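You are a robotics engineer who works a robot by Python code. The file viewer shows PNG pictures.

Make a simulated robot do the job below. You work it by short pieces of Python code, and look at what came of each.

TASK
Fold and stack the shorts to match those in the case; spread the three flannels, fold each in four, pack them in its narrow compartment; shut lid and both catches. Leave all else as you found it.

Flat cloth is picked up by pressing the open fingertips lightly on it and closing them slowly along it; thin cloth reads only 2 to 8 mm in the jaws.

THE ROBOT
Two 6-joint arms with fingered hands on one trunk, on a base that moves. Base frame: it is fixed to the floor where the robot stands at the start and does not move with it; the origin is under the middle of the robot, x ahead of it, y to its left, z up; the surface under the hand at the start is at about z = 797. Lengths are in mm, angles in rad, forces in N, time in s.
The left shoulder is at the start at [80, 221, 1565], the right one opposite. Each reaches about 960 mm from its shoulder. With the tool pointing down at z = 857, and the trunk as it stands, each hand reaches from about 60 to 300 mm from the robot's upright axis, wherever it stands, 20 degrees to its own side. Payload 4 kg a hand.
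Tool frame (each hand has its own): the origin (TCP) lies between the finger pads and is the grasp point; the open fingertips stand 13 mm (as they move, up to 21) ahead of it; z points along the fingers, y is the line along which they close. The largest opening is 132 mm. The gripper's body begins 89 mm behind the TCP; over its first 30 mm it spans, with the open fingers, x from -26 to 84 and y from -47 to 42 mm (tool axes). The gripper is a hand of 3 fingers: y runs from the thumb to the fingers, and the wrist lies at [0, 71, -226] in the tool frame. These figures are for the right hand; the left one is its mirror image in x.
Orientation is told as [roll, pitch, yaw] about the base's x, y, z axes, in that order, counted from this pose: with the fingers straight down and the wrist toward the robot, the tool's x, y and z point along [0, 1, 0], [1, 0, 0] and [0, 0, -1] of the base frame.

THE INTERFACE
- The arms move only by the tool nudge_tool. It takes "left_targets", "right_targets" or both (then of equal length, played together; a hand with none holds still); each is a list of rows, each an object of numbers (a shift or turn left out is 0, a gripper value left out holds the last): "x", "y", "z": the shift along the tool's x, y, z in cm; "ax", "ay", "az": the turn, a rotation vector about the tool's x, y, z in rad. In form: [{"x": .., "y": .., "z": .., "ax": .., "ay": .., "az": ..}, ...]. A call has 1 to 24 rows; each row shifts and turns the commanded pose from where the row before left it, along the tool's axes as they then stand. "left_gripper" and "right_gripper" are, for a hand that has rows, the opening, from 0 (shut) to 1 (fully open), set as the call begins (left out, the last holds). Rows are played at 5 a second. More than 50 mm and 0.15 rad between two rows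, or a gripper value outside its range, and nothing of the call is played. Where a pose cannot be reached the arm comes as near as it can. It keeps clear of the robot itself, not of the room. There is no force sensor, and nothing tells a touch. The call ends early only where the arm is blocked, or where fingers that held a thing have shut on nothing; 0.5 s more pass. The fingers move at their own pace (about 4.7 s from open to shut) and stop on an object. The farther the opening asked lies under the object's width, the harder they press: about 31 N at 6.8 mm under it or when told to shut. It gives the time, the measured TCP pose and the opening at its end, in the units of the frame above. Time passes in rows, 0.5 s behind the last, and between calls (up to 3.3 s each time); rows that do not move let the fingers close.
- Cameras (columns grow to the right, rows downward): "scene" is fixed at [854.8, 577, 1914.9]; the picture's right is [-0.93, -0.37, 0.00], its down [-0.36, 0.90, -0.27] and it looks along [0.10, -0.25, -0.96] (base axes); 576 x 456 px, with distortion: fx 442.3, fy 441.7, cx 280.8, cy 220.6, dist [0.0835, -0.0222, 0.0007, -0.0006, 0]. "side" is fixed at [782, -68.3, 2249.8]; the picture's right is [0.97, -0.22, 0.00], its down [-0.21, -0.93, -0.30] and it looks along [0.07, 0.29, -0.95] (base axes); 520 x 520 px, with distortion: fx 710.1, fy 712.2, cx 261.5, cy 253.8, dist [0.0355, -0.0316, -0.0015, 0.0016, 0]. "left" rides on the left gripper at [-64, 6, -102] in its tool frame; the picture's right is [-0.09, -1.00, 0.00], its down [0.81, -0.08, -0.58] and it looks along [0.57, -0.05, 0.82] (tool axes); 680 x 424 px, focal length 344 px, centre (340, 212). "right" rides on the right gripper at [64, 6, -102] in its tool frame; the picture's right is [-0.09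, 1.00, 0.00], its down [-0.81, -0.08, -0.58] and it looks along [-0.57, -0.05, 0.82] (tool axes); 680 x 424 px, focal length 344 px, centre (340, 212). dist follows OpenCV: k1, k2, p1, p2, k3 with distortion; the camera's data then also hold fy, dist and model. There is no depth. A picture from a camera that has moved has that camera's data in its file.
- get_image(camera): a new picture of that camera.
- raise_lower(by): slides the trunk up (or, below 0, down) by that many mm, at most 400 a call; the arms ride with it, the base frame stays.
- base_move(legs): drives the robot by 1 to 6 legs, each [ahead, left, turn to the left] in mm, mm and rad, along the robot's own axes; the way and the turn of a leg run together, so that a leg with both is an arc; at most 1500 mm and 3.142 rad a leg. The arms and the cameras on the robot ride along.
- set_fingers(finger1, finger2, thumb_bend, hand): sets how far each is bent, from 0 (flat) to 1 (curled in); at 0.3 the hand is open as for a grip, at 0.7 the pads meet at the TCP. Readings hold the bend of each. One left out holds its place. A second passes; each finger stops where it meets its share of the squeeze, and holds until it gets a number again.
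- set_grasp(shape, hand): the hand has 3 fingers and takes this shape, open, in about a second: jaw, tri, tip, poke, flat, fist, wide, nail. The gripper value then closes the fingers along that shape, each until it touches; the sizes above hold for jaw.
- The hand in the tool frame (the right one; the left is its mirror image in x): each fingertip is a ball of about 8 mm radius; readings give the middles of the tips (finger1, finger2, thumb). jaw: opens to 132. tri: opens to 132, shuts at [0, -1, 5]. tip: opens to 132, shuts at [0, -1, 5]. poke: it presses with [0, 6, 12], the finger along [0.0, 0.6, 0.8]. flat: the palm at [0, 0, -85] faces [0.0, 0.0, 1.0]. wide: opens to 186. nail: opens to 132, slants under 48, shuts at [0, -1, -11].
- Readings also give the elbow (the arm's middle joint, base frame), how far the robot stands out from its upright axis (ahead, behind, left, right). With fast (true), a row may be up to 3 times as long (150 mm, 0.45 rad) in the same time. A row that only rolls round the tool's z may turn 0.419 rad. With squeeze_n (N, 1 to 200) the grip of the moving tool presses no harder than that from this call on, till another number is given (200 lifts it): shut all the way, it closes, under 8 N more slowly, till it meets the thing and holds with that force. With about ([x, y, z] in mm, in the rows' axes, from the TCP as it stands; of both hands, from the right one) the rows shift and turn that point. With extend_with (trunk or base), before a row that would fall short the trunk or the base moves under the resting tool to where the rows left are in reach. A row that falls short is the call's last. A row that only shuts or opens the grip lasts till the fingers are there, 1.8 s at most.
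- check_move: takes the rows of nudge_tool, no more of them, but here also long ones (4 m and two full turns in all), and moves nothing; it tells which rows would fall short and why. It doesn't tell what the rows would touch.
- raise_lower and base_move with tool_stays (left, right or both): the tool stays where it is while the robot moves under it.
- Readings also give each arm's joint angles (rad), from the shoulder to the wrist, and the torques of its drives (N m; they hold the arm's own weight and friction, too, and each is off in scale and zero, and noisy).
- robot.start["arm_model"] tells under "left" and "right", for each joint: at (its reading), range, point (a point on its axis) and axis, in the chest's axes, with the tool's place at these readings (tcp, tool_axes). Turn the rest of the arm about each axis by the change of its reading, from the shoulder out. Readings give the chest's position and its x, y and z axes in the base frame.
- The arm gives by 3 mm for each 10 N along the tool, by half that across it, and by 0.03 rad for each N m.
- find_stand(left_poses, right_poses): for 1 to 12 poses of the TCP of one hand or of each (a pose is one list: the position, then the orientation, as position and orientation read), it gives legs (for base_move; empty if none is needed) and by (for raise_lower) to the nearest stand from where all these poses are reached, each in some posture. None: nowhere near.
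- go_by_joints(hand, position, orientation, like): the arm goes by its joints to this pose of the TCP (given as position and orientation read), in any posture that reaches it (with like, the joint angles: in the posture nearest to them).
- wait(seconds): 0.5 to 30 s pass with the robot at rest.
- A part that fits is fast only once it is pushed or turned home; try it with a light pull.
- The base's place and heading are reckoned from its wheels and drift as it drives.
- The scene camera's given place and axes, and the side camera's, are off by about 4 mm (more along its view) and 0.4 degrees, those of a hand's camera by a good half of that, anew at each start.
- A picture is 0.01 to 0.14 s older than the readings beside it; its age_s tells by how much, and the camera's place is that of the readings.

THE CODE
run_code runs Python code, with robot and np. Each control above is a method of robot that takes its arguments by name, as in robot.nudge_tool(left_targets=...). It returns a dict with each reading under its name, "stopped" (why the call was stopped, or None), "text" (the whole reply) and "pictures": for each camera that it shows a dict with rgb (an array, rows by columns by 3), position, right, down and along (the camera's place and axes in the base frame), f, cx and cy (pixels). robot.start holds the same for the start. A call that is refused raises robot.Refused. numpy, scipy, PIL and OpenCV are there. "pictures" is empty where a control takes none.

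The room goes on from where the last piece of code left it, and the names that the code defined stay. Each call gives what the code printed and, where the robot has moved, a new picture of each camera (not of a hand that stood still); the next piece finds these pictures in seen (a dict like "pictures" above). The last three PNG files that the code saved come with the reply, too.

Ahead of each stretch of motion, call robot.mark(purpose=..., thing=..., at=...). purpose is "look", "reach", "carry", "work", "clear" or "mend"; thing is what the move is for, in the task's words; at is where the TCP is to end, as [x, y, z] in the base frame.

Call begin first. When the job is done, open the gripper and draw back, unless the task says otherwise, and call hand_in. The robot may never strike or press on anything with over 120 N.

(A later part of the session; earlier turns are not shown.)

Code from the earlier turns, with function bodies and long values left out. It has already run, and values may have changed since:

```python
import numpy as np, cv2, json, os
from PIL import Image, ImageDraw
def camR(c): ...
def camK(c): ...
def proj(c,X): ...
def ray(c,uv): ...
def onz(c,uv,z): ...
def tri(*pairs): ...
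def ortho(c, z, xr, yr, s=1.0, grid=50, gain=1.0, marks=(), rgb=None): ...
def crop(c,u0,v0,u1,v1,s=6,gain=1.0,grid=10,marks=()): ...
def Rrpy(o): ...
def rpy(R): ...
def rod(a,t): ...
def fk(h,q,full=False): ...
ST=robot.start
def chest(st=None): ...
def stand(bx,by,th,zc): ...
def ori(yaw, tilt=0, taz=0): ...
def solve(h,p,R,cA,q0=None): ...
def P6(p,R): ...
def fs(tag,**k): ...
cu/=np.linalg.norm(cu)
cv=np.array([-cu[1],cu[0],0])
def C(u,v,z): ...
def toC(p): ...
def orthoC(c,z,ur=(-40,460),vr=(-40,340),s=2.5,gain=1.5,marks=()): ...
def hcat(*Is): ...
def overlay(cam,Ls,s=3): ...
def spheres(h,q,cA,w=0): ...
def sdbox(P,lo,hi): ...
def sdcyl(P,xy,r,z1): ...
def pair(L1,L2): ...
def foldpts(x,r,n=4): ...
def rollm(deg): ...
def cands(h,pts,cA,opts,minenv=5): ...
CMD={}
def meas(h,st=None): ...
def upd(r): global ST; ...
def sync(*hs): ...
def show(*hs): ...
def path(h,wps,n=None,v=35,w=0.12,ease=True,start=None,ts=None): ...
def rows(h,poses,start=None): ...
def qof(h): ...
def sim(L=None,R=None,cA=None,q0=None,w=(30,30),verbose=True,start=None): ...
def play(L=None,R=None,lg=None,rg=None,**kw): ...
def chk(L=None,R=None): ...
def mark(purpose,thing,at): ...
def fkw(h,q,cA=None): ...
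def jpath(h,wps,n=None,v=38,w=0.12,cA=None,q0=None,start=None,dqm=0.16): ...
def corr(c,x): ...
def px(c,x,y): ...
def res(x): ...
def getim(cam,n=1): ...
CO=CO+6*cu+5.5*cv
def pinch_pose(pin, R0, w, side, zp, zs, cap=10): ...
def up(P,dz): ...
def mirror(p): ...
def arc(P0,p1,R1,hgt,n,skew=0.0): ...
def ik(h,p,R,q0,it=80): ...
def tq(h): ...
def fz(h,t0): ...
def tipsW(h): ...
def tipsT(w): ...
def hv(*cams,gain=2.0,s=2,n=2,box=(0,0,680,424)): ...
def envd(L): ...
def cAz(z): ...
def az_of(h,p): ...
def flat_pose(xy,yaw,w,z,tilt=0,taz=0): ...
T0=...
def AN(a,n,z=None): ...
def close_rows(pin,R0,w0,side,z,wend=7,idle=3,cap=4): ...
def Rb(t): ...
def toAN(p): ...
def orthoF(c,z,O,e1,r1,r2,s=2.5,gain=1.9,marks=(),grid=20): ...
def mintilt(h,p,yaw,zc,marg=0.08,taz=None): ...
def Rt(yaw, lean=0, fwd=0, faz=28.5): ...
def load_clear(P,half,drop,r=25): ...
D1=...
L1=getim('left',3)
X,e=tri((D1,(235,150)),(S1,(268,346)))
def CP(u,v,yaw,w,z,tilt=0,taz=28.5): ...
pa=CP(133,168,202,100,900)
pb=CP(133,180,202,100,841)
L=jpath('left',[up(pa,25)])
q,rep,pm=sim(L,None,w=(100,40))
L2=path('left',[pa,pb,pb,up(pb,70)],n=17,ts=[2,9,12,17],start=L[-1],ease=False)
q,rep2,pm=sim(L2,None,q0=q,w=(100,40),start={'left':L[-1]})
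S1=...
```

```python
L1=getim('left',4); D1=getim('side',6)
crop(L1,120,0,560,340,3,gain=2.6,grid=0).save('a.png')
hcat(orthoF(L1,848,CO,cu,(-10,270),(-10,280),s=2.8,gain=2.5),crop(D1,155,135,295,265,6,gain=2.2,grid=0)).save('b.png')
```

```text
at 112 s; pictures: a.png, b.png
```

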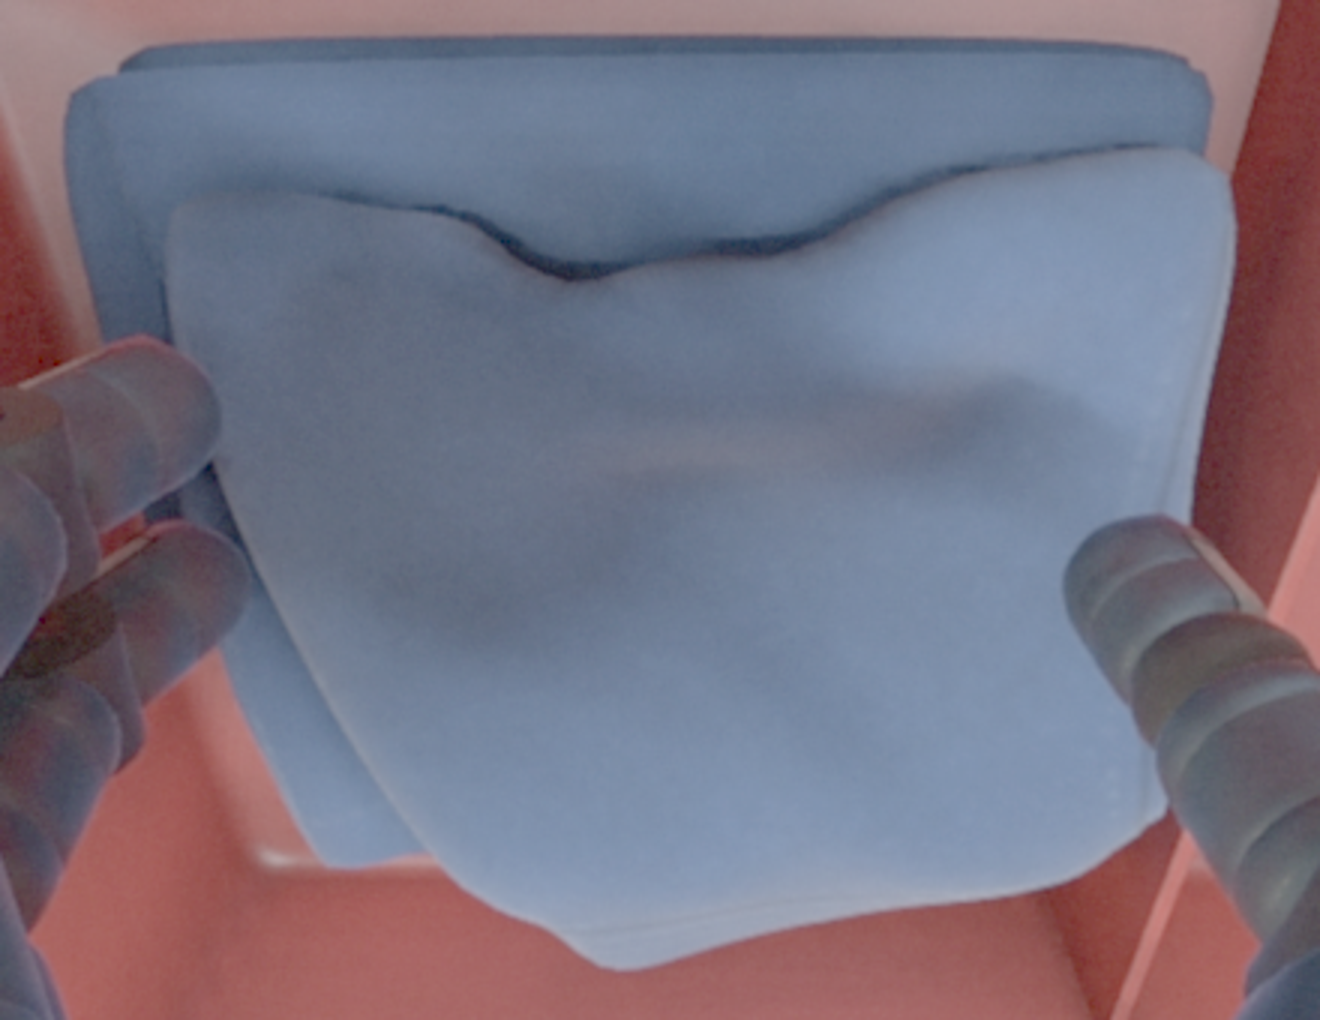

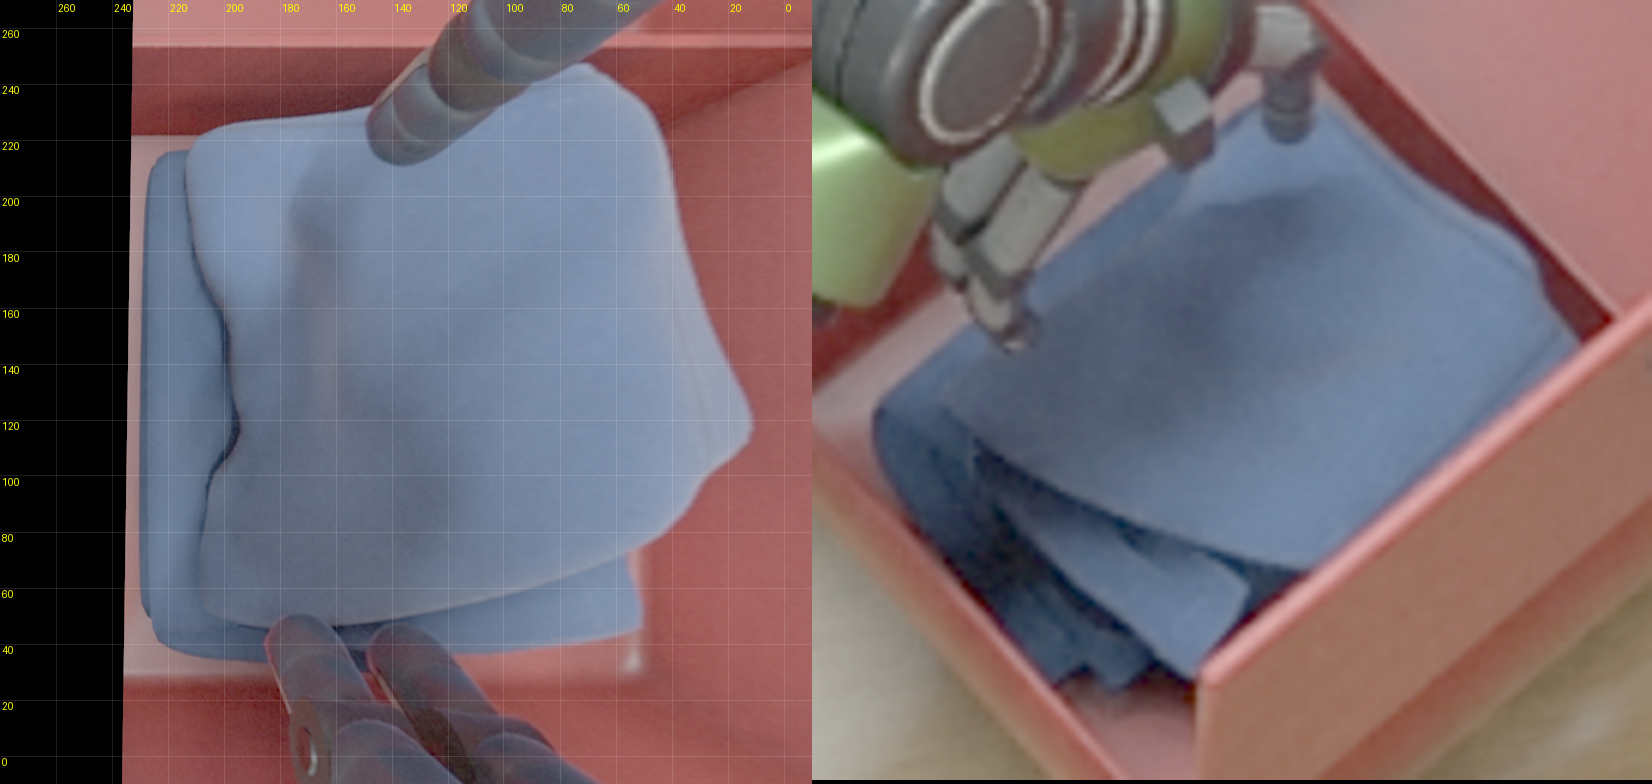

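```python
def getf(cam,n):
    ims=[robot.get_image(camera=cam)['pictures'][cam] for _ in range(n)]
    return np.mean([i['rgb'].astype(np.float32) for i in ims],0)
def enh(a,box,s,lo=None,hi=None,g=1.6,sharp=1.2,ch=None):
    u0,v0,u1,v1=box; x=a[v0:v1,u0:u1].astype(np.float32)
    if ch is not None: x=np.repeat(x[...,ch:ch+1],3,2)
    x=cv2.resize(x,None,fx=s,fy=s,interpolation=cv2.INTER_CUBIC); x=x+sharp*(x-cv2.GaussianBlur(x,(0,0),s*1.0))
    lo=np.percentile(x,0.5) if lo is None else lo; hi=np.percentile(x,99) if hi is None else hi
    return Image.fromarray((255*np.clip((x-lo)/(hi-lo),0,1)**(1/g)).astype(np.uint8))
Df=getf('side',20); Sf=getf('scene',20)
hcat(enh(Df,(160,175,250,260),10,ch=2),enh(Sf,(295,255,360,320),12,ch=2,g=1.0)).save('a.png')
```

```text
at 112 s; pictures: a.png
```

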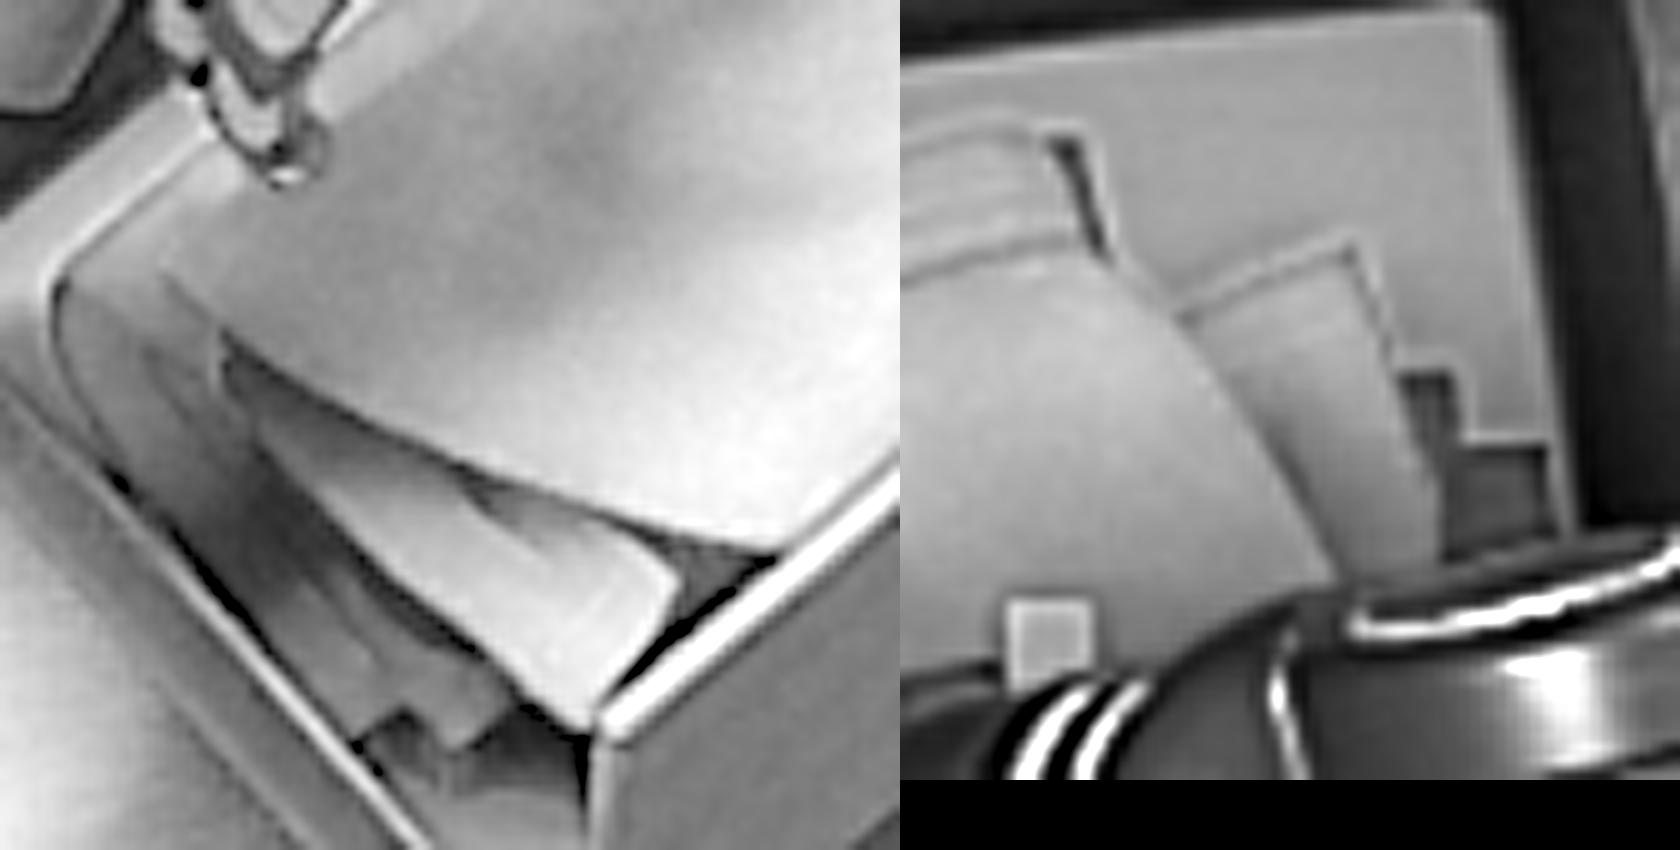

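```python
sync('left')
pa=CP(150,112,200,90,892); pb=CP(150,112,200,90,839.5); pc=CP(143,134,195,90,839.5)
L=path('left',[pa,pb],n=10,ts=[4,10]); q,rep,pm=sim(L,None,w=(90,40))
L2=path('left',[pc],n=7,start=L[-1]); sim(L2,None,q0=q,w=(90,40),start={'left':L[-1]})
if rep['left']['err']<1e-3 and rep['left']['env'][0]>5:
    mark('mend','folded shorts',pc[0]); T0['left']=tq('left')
    play(L,lg=90); show('left'); print(fz('left',T0['left']),(tipsW('left')-[0,0,8]).round(1).tolist())
    a=orthoF(getim('scene',4),848,CO,cu,(-10,270),(-10,280),s=2.8)
    play(L2); show('left'); print(fz('left',T0['left']),(tipsW('left')-[0,0,8]).round(1).tolist())
    hcat(a,orthoF(getim('scene',4),848,CO,cu,(-10,270),(-10,280),s=2.8)).save('a.png')
```

```text
left n 10 {'err': 0.0, 'marg': 0.107, 'env': (31, 'div', 8), 'dq': 0.04, 'step': 24.4, 'rot': 0.012, 'sing': 1.2} q [ 1.1   0.55  1.31  0.17 -1.2   2.87]
arm gap (338, 0)
left n 7 {'err': 0.0, 'marg': 0.143, 'env': (31, 'div', 0), 'dq': 0.026, 'step': 4.402, 'rot': 0.017, 'sing': 1.202} q [ 1.15  0.54  1.32  0.26 -1.23  2.73]
arm gap (338, 0)
left [863.6 482.9 856.9] err [0.8 0.4 4.7] [-0.004 -0.003  0.002] w 88.9 tips [[-11.7, 54.2, 5.3], [12.3, 54.4, 5.5], [-0.1, -54.6, 4.0]] q [1.103, 0.553, 0.0, 1.312, 0.183, -1.206, 2.873] tq [-0.42, 15.09, -0.69, 6.13, 0.24, 0.17, 0.05]
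t 114.8 stopped None chest [163.1, -24.6, 1320.5] base [159.3, -23.3, -0.486]
(array([ 0.01, -4.74, -2.17, -0.08, -0.37,  0.08]), 6.9) [[808.6, 475.2, 844.4], [816.7, 452.6, 844.3], [914.8, 501.7, 844.0]]
left [848.6 497.1 857. ] err [ 2.4 -1.5  4.8] [-0.007 -0.008  0.002] w 91.8 tips [[-12.1, 53.2, 5.0], [12.6, 51.9, 4.7], [-0.1, -54.3, 5.3]] q [1.15, 0.548, 0.0, 1.321, 0.272, -1.236, 2.74] tq [2.71, 13.56, -0.84, 6.12, -0.76, 0.07, -0.6]
t 116.9 stopped None chest [163.5, -25.2, 1320.5] base [159.4, -23.3, -0.486]
(array([ 3.14, -6.27, -2.18, -1.08, -0.47, -0.57]), 8.7) [[794.0, 494.9, 844.5], [801.7, 471.4, 845.0], [900.9, 511.3, 843.0]]
at 117 s; pictures: scene, left, side, a.png
```

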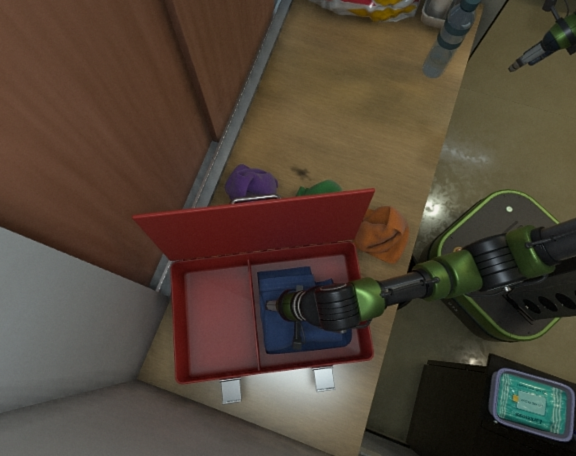

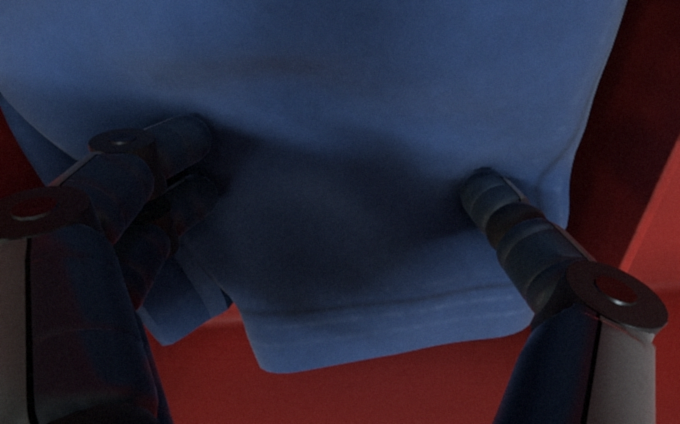

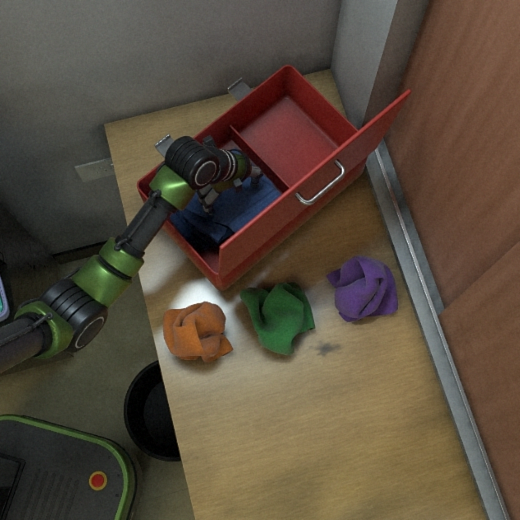

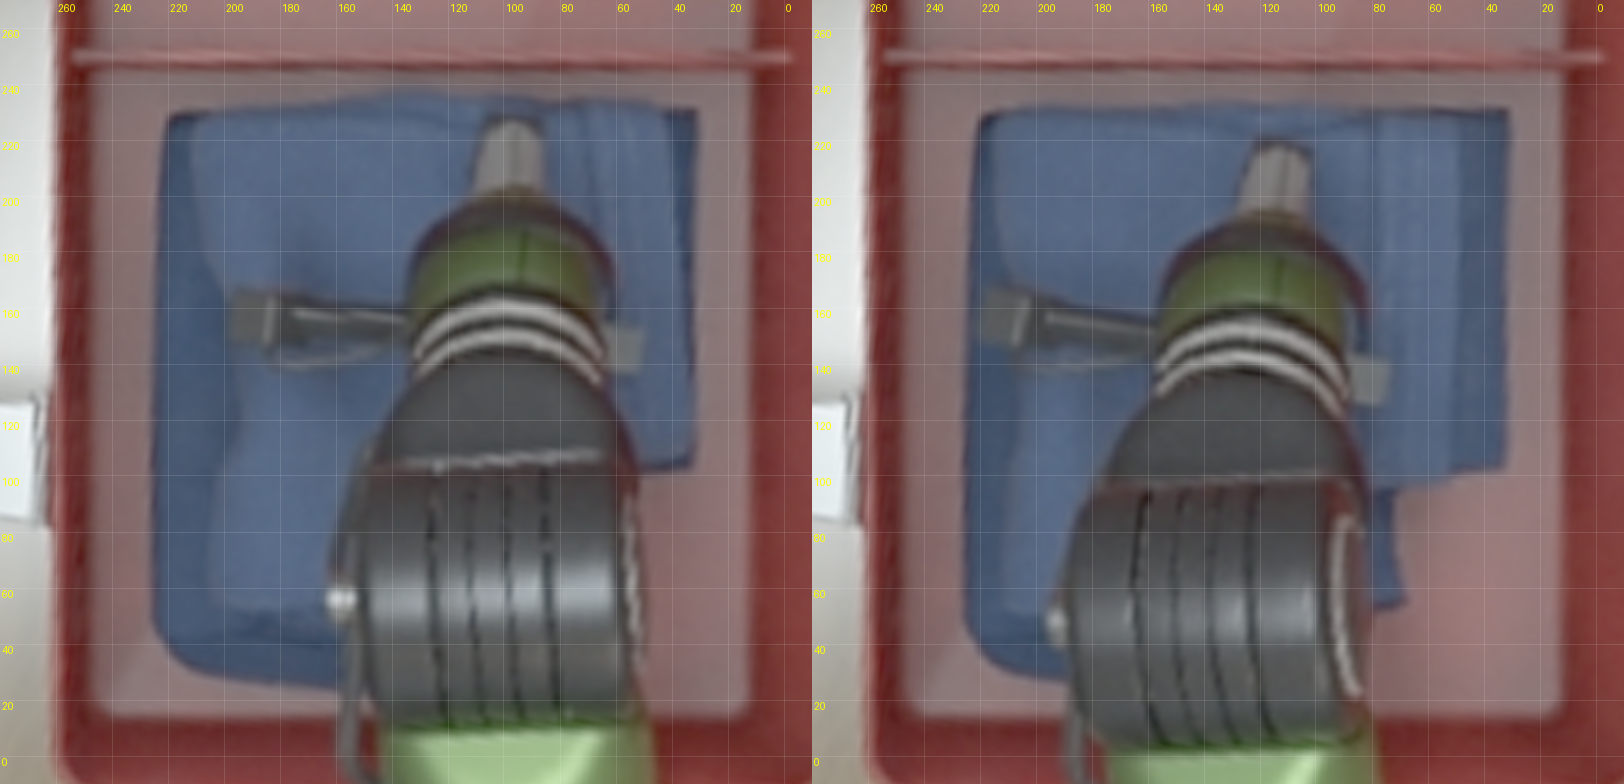

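```python
pd_=CP(141,98,196,90,841.5)
L=path('left',[CP(143,131,195,90,841.5),pd_],n=10,ts=[1,10]); q,rep,pm=sim(L,None,w=(90,40))
mark('mend','folded shorts',pd_[0])
if rep['left']['env'][0]>5:
    play(L); show('left')
    L=path('left',[up(pd_,25),(C(110,185,915),Rt(165,0))],n=10,ts=[2.5,10]); q,rep,pm=sim(L,None,w=(90,40))
    if rep['left']['env'][0]>5 and rep['left']['err']<1e-3:
        play(L[:3]); play(L[3:],lg=45); show('left')
    S1=getim('scene',4); L1=getim('left',3)
    hcat(orthoF(S1,850,CO,cu,(-10,270),(-10,280),s=2.8),orthoF(L1,850,CO,cu,(-10,270),(-10,280),s=2.8,gain=2.4)).save('a.png')
```

```text
left n 10 {'err': 0.0, 'marg': 0.185, 'env': (39, 'div', 0), 'dq': 0.011, 'step': 4.836, 'rot': 0.002, 'sing': 1.229} q [ 1.09  0.53  1.35  0.21 -1.23  2.82]
arm gap (338, 0)
left [861.4 467.2 857.3] err [-0.2  1.2  3.1] [ 0.001 -0.003  0.   ] w 90.0 tips [[-11.3, 53.2, 6.2], [12.6, 51.9, 4.7], [0.0, -54.4, 4.4]] q [1.087, 0.524, 0.0, 1.365, 0.213, -1.236, 2.819] tq [-2.29, 15.47, -0.65, 7.2, 1.16, 0.12, 0.29]
t 119.6 stopped None chest [163.1, -23.9, 1320.5] base [159.4, -23.3, -0.486]
left n 10 {'err': 0.0, 'marg': 0.174, 'env': (10, 'wall_front', 9), 'dq': 0.103, 'step': 21.999, 'rot': 0.087, 'sing': 1.244} q [ 1.3   0.6   1.41  0.6  -1.62  2.22]
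arm gap (338, 0)
left [793.4 527.3 914.9] err [ 0.2 -0.5 -0.1] [-0.003 -0.004  0.   ] w 45.7 tips [[-12.1, 29.7, 5.1], [11.9, 31.1, 4.8], [0.8, -31.5, 4.2]] q [1.304, 0.59, 0.0, 1.424, 0.609, -1.621, 2.218] tq [0.34, 20.39, -0.72, 8.41, 0.67, 0.4, -0.06]
t 122.8 stopped None chest [163.8, -23.5, 1320.5] base [159.4, -23.3, -0.486]
at 123 s; pictures: scene, left, side, a.png
```

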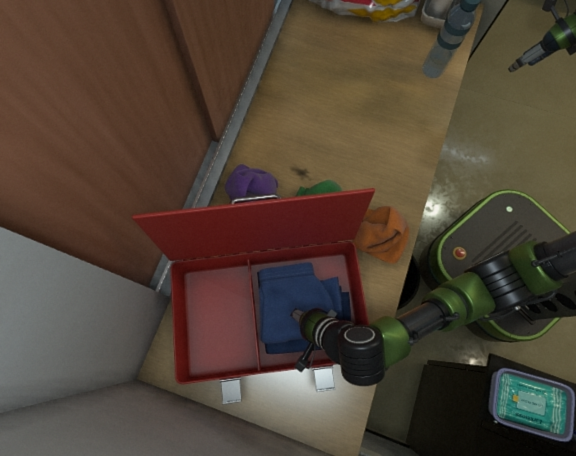

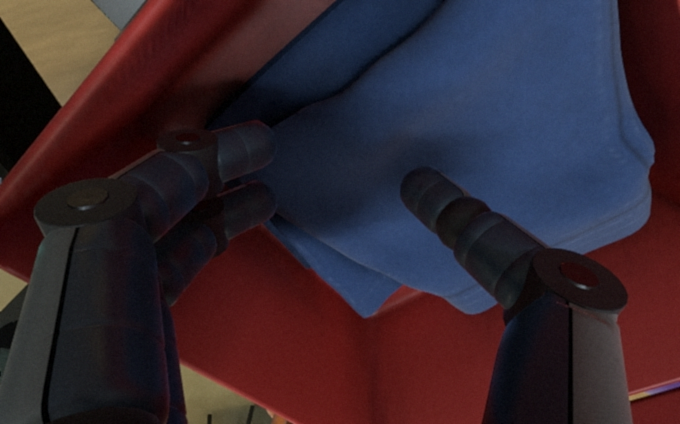

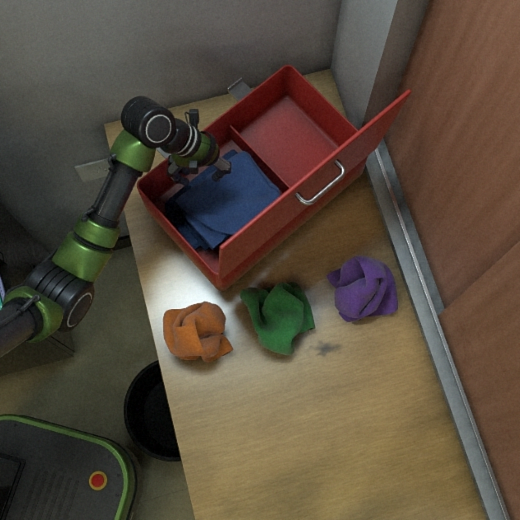

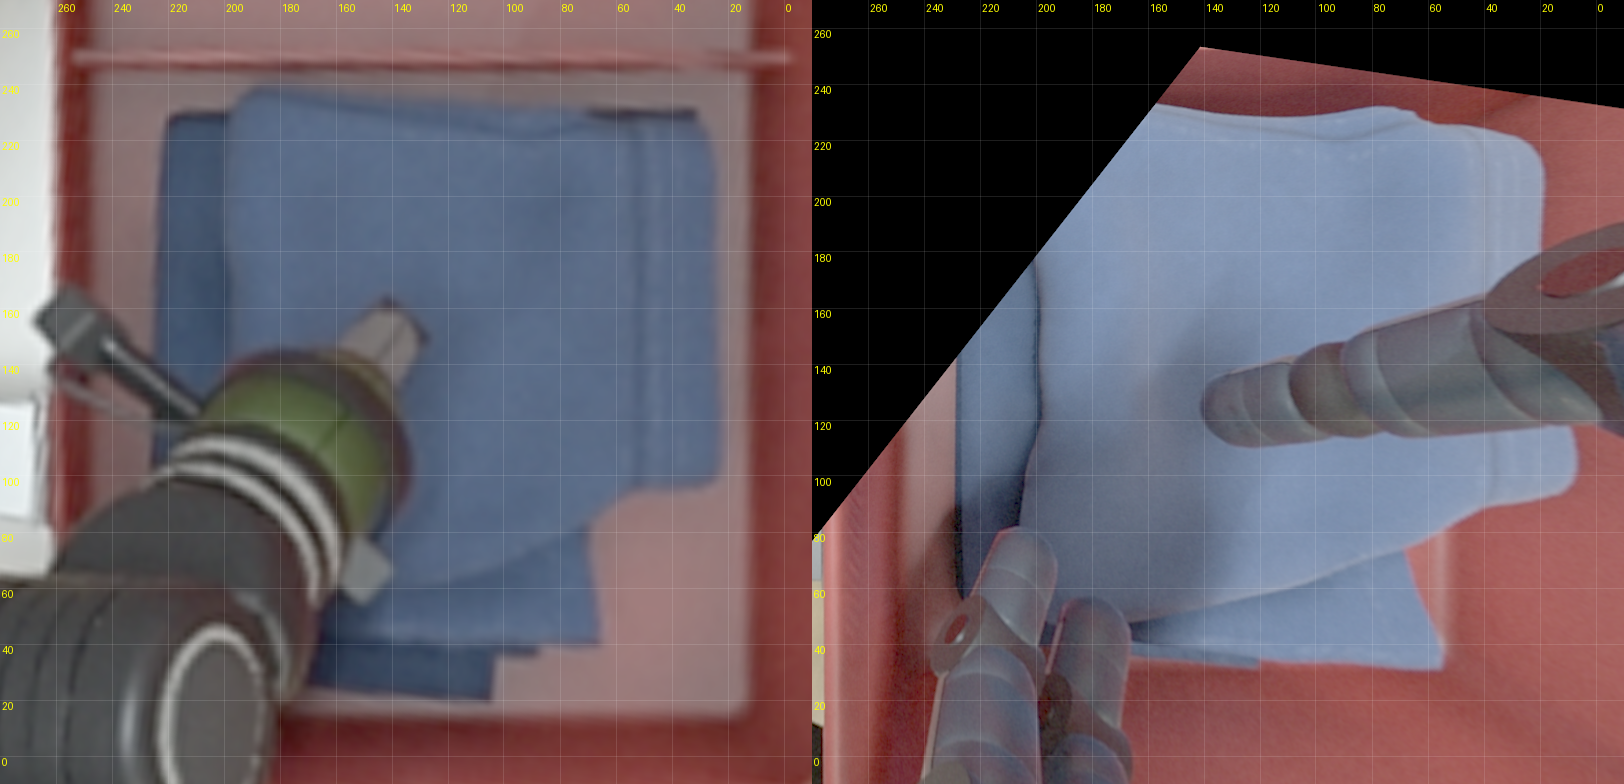

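```python
sync('left')
pinL=C(140,165,0)[:2]; RL=ori(118.5,0,0)
gL=pinch_pose(pinL,RL,32,'thumb',842,836.5,8)
L=path('left',[up(gL,35),gL],n=12,ts=[7,12]); q,rep,pm=sim(L,None,w=(36,40))
CL=[pinch_pose(pinL,RL,w,'thumb',842,836.5,8) for w in (29,24,19,14,10,10,10,10)]
q,rep2,pm=sim(CL,None,q0=q,w=(20,40),start={'left':L[-1]}); print(toC(CL[-1][0]),np.degrees(rpy(CL[-1][1])))
if min(rep['left']['env'][0],rep2['left']['env'][0])>1 and rep['left']['err']<1e-3:
    mark('mend','folded shorts',gL[0]); T0['left']=tq('left')
    play(L,lg=32); show('left'); print(fz('left',T0['left']),(tipsW('left')-[0,0,8]).round(1).tolist())
```

```text
left n 12 {'err': 0.0, 'marg': 0.128, 'env': (-1, 'wall_front', 6), 'dq': 0.144, 'step': 8.812, 'rot': 0.136, 'sing': 1.637} q [ 1.33  0.89  0.67  0.74 -1.8   1.31]
arm gap (338, 0)
left n 8 {'err': 0.0, 'marg': 0.207, 'env': (3, 'wall_front', 0), 'dq': 0.016, 'step': 2.472, 'rot': 0.017, 'sing': 1.799} q [ 1.33  0.9   0.63  0.79 -1.8   1.31]
arm gap (338, 0)
[139.99264688 179.38455422 851.85987189] [  0.     7.75 118.5 ]
at 123 s; pictures: none, as the robot has not moved
```

```python
camT=dict(position=np.array([-64,6,-102.]),right=np.array([-0.0925,-0.9957,0]),down=np.array([0.815,-0.076,-0.575]),along=np.array([0.572,-0.053,0.819]),f=343.9,cx=340,cy=212)
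def onx(uv,x):
    o,d=ray(camT,uv); return (o+d*(x-o[0])/d[0]).round(1)
for w,pp,pe,dd in ((5,(187,188),(143,198),(272,141)),(35,(100,200),(54,205),(200,142)),(62,(62,207),(7,218),(160,141)),(100,(10,208),None,(100,141))):
    print(w,'pip',onx(pp,-24),'outer',onx(pe,-23) if pe else None,'dip',onx(dd,-23))
print('thumb',[onx(p,-12) for p in ((530,260),(578,275),(567,267),(612,287))])
```

```text
5 pip [-24.   34.4 -40.3] outer [-23.   42.  -43.7] dip [-23.   21.5 -11. ]
35 pip [-24.   48.4 -46.9] outer [-23.   56.3 -48.2] dip [-23.   40.  -15.6]
62 pip [-24.   53.4 -49.9] outer [-23.   61.2 -53. ] dip [-23.   49.9 -17.1]
100 pip [-24.   61.5 -51.3] outer None dip [-23.   63.5 -20. ]
thumb [array([-12. , -44.3, -41.5]), array([-12. , -53.8, -45.6]), array([-12. , -52.6, -43.1]), array([-12. , -59.9, -48.7])]
at 123 s; pictures: none, as the robot has not moved
```

```python
pinL=C(140,160,0)[:2]
gL=pinch_pose(pinL,RL,32,'thumb',842,837,8)
L=path('left',[(gL[0]+[0,0,38]-3*cv,RL),gL],n=13,ts=[8,13]); q,rep,pm=sim(L,None,w=(34,40))
if rep['left']['env'][0]>2 and rep['left']['err']<1e-3:
    mark('mend','folded shorts',gL[0]); T0['left']=tq('left')
    play(L,lg=32); show('left'); print(fz('left',T0['left']),[toC(t).round(1).tolist() for t in tipsW('left')-[0,0,8]])
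```

```text
left n 13 {'err': 0.0, 'marg': 0.121, 'env': (4, 'wall_front', 12), 'dq': 0.119, 'step': 9.86, 'rot': 0.117, 'sing': 1.636} q [ 1.32  0.88  0.7   0.73 -1.8   1.33]
arm gap (338, 0)
left [819.8 542.9 855.5] err [0.4 0.7 3.3] [-0.005 -0.005 -0.003] w 31.7 tips [[-11.7, 23.8, 5.3], [12.5, 24.2, 6.5], [-0.1, -24.8, 4.1]] q [1.319, 0.881, 0.0, 0.7, 0.744, -1.81, 1.328] tq [0.31, 20.26, -1.06, 6.79, 0.33, 0.18, -0.12]
t 126.0 stopped None chest [163.4, -23.8, 1320.5] base [159.3, -23.3, -0.486]
(array([-0.03, -0.13, -1.62, -0.34, -0.22, -0.06]), 1.2) [[152.4, 208.9, 840.5], [128.2, 209.3, 839.3], [140.7, 160.6, 845.2]]
at 126 s; pictures: scene, left, side
```

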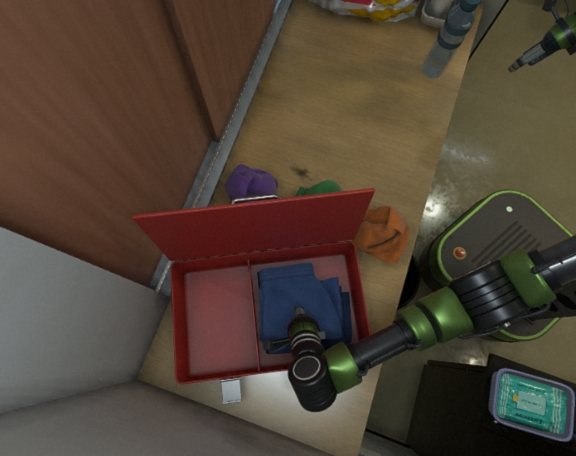

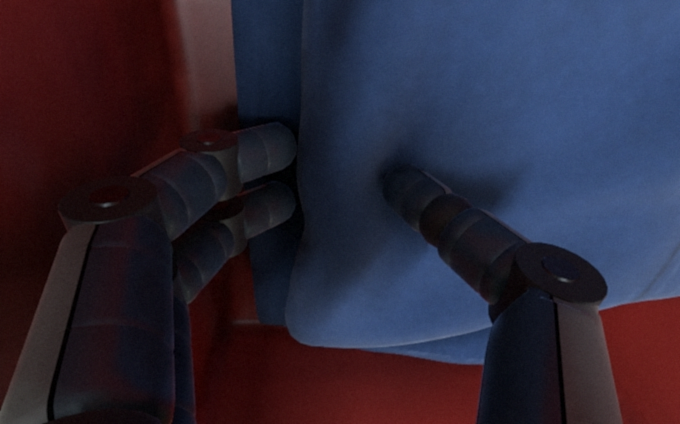

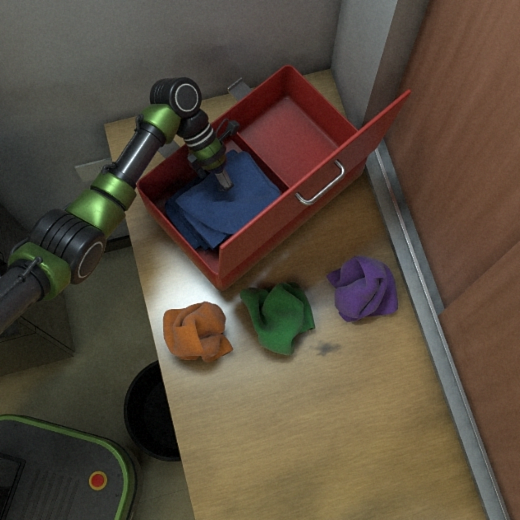

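```python
CL=[pinch_pose(pinL,RL,w,'thumb',842.5,837,8) for w in (29,24,19,14,11,11,11,11)]
mark('mend','folded shorts',C(134,204,862))
play(CL,lg=0); show('left')
L=path('left',[(C(138,183,863),Rt(118.5,2)),(C(134,204,863),Rt(118.5,-9))],n=8)
q,rep,pm=sim(L,None,w=(5,40))
if ST['left_width']>3 and rep['left']['env'][0]>0:
    play(L); show('left')
S1=getim('scene',4); L1=getim('left',3)
hcat(orthoF(S1,850,CO,cu,(-10,270),(-10,280),s=2.8),orthoF(L1,850,CO,cu,(-10,270),(-10,280),s=2.8,gain=2.4)).save('a.png')
```

```text
left [824.1 535.5 854.9] err [-0.3  2.3  2.5] [ 0.003 -0.001  0.   ] w 11.5 tips [[-11.9, 6.2, 3.5], [12.9, 5.5, 4.1], [0.2, -13.5, 0.4]] q [1.325, 0.892, 0.0, 0.665, 0.796, -1.806, 1.321] tq [-1.85, 19.24, -0.87, 6.95, 0.87, -0.2, 0.02]
t 128.2 stopped None chest [163.4, -23.3, 1320.5] base [159.4, -23.3, -0.486]
left n 8 {'err': 0.0, 'marg': 0.166, 'env': (2, 'wall_front', 7), 'dq': 0.057, 'step': 6.059, 'rot': 0.046, 'sing': 1.81} q [ 1.27  0.8   0.91  0.54 -1.84  1.4 ]
arm gap (338, 0)
left [805.2 556.4 862.9] err [ 0.   0.5 -0.1] [-0.001  0.003 -0.003] w 11.5 tips [[-11.9, 6.2, 3.5], [12.9, 5.5, 4.1], [0.1, -12.9, -0.2]] q [1.274, 0.803, 0.0, 0.911, 0.539, -1.845, 1.393] tq [0.34, 22.44, -0.86, 8.45, 0.28, 0.02, -0.1]
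t 130.3 stopped None chest [164.2, -23.6, 1320.5] base [159.3, -23.3, -0.486]
at 130 s; pictures: scene, left, side, a.png
```

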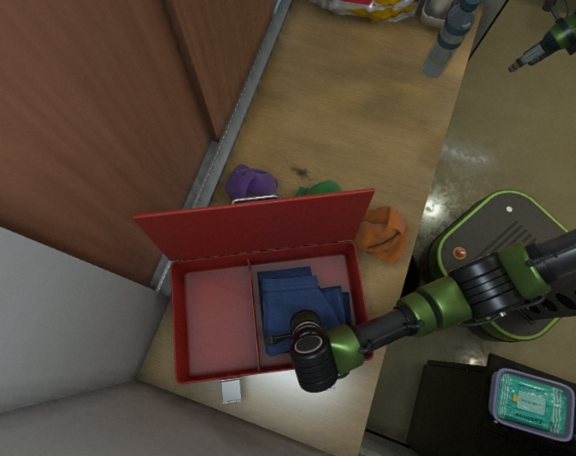

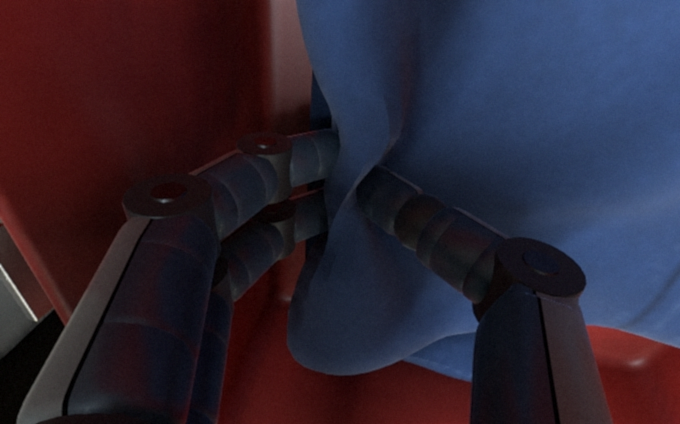

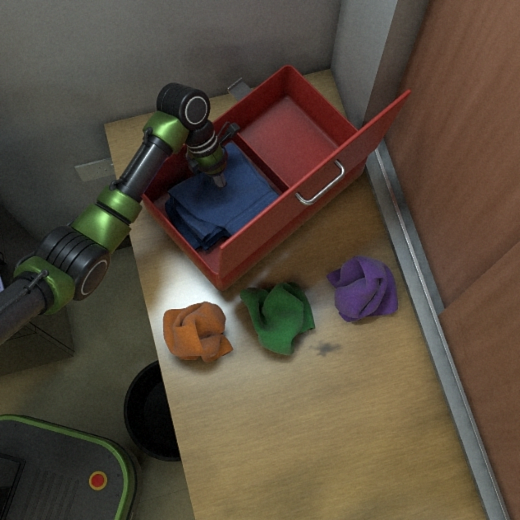

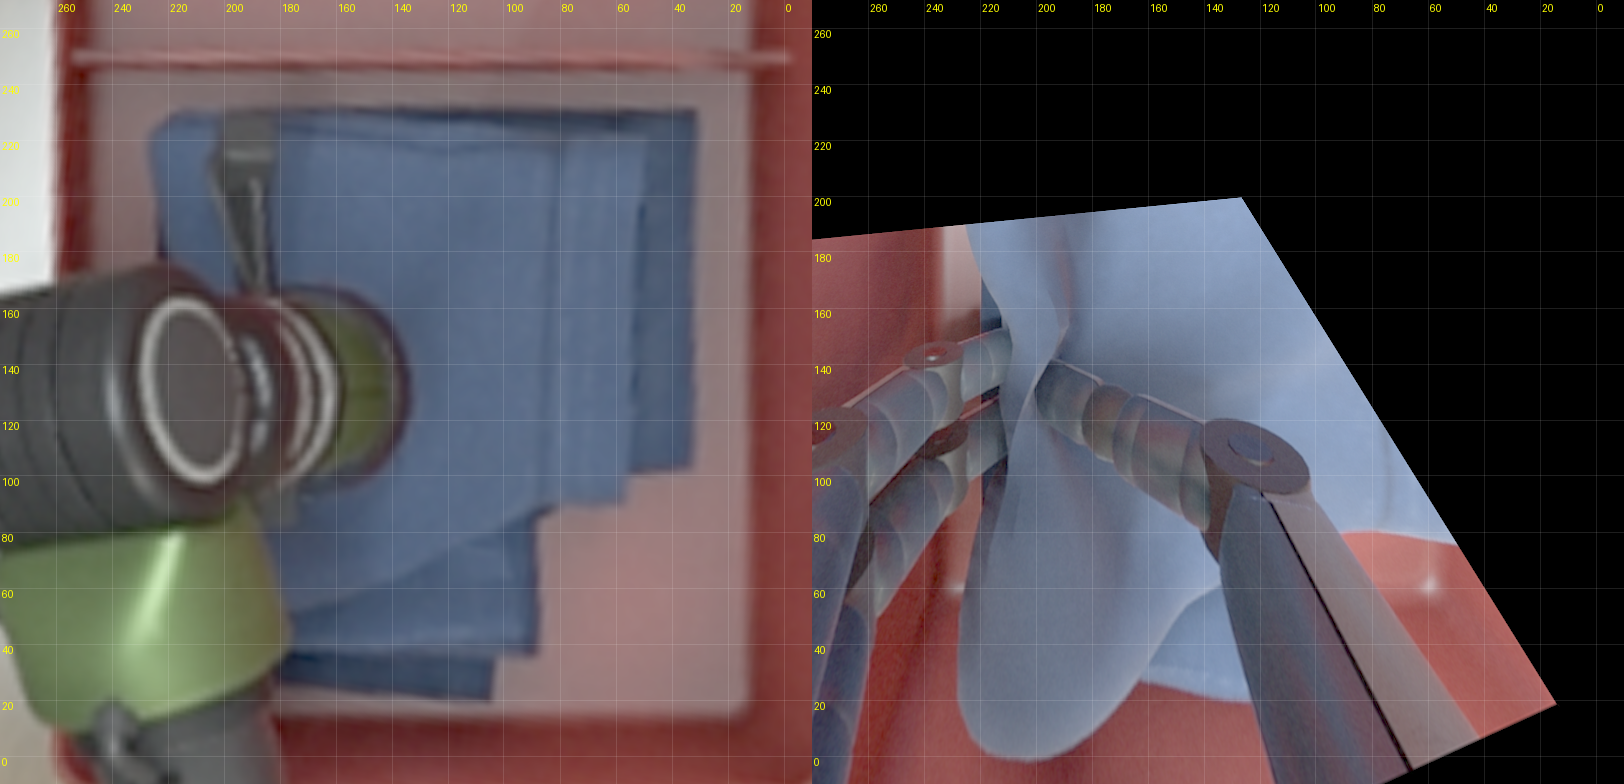

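```python
L=path('left',[(C(134,199,860),Rt(118.5,-14)),(C(134,199,864),Rt(118.5,-15)),(C(134,195,900),Rt(118.5,-14))],n=9,ts=[3,5,9],ease=False)
q,rep,pm=sim(L,None,w=(28,40))
pa=CP(145,133,198,90,893); pb=CP(145,133,198,90,841); pc=CP(148,108,198,90,841)
J=path('left',[(C(138,160,918),Rt(150,-4,3)),pa,pb],n=21,start=L[-1],ts=[6,14,21]); q,rep2,pm=sim(J,None,q0=q,w=(90,40),start={'left':L[-1]})
K=path('left',[pc],n=8,start=J[-1])
if rep['left']['env'][0]>-2 and rep2['left']['err']<1e-3:
    mark('clear','folded shorts',L[-1][0]); play(L,lg=28)
    mark('work','folded shorts',pc[0]); play(J[:3]); play(J[3:],lg=90); play(K); show('left')
    S1=getim('scene',4)
    orthoF(S1,850,CO,cu,(-10,270),(-10,280),s=2.8).save('a.png')
```

```text
left n 9 {'err': 0.0, 'marg': 0.086, 'env': (1, 'wall_front', 0), 'dq': 0.031, 'step': 12.835, 'rot': 0.029, 'sing': 1.829} q [ 1.23  0.79  1.06  0.47 -1.92  1.47]
arm gap (338, 0)
left n 21 {'err': 0.0, 'marg': 0.098, 'env': (-4, 'wall_front', 0), 'dq': 0.115, 'step': 10.344, 'rot': 0.114, 'sing': 1.222} q [ 1.14  0.55  1.32  0.22 -1.22  2.79]
arm gap (338, 0)
left [861.6 480.  856.7] err [-1.4  1.9  3. ] [ 0.001  0.002 -0.004] w 90.0 tips [[-11.7, 52.3, 4.8], [12.5, 51.8, 5.2], [0.3, -54.2, 4.8]] q [1.101, 0.546, 0.0, 1.326, 0.201, -1.22, 2.831] tq [-2.25, 15.9, -0.81, 7.35, 1.06, 0.41, 0.33]
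t 139.5 stopped None chest [163.3, -24.0, 1320.5] base [159.3, -23.3, -0.486]
at 140 s; pictures: scene, left, side, a.png
```

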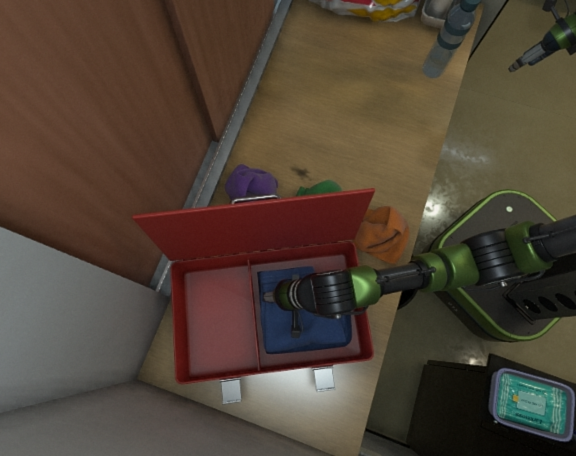

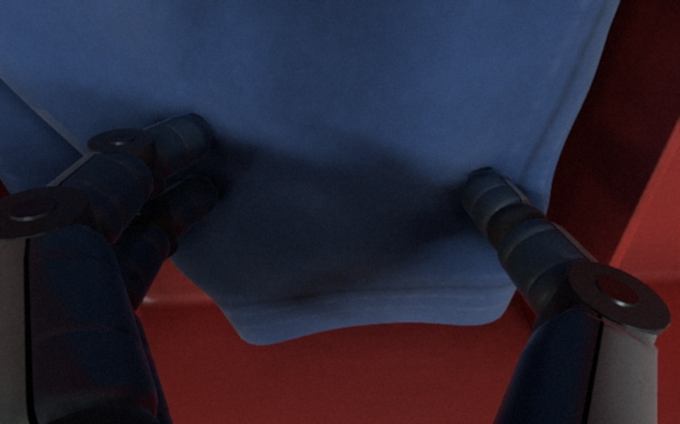

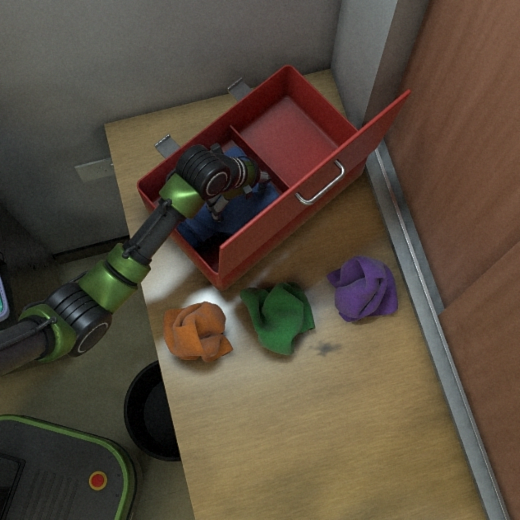

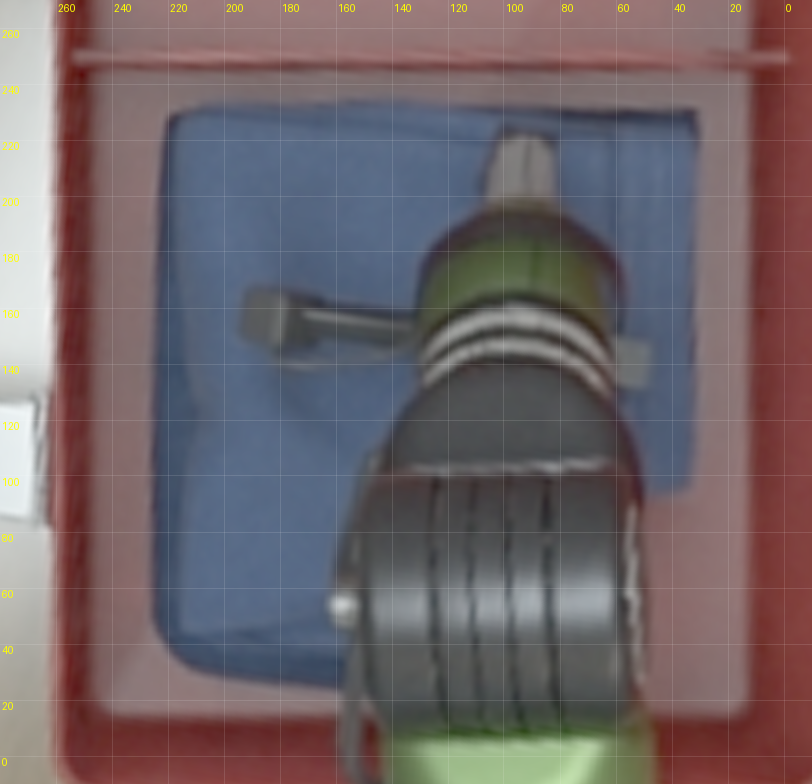

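```python
p0=CMD['left']
L=path('left',[up(p0,30),(C(95,115,945),Rt(195,3)),(C(-20,105,975),Rt(188,5)),([672,300,965],Rt(175,4))],v=32,w=0.1)
q,rep,pm=sim(L,None,w=(70,40))
if rep['left']['env'][0]>10 and rep['left']['err']<1e-3:
    mark('reach','orange flannel',[690,250,865]); play(L[:3]); play(L[3:],lg=40); show('left')
    S1=getim('scene',6); D1=getim('side',6); L1=getim('left',3)
    hcat(orthoF(S1,850,CO,cu,(-10,270),(-10,280),s=2.8),crop(D1,155,135,295,265,6,gain=2.0,grid=0)).save('a.png')
```

```text
left n 13 {'err': 0.0, 'marg': 0.151, 'env': (20, 'wall_near', 5), 'dq': 0.149, 'step': 33.451, 'rot': 0.064, 'sing': 1.243} q [ 1.09  0.05  2.4   0.47 -1.79  2.71]
arm gap (338, 0)
left [670.6 300.3 965.9] err [-1.4  0.3  0.9] [ 0.007  0.004 -0.001] w 38.9 tips [[-12.2, 27.3, 5.1], [12.3, 28.2, 4.7], [0.6, -29.2, 3.8]] q [1.096, 0.047, 0.0, 2.403, 0.468, -1.787, 2.704] tq [-0.63, 8.85, -0.66, 7.51, 0.62, 0.64, -0.01]
t 143.6 stopped None chest [163.2, -24.6, 1320.5] base [159.4, -23.3, -0.486]
at 144 s; pictures: scene, left, side, a.png
```

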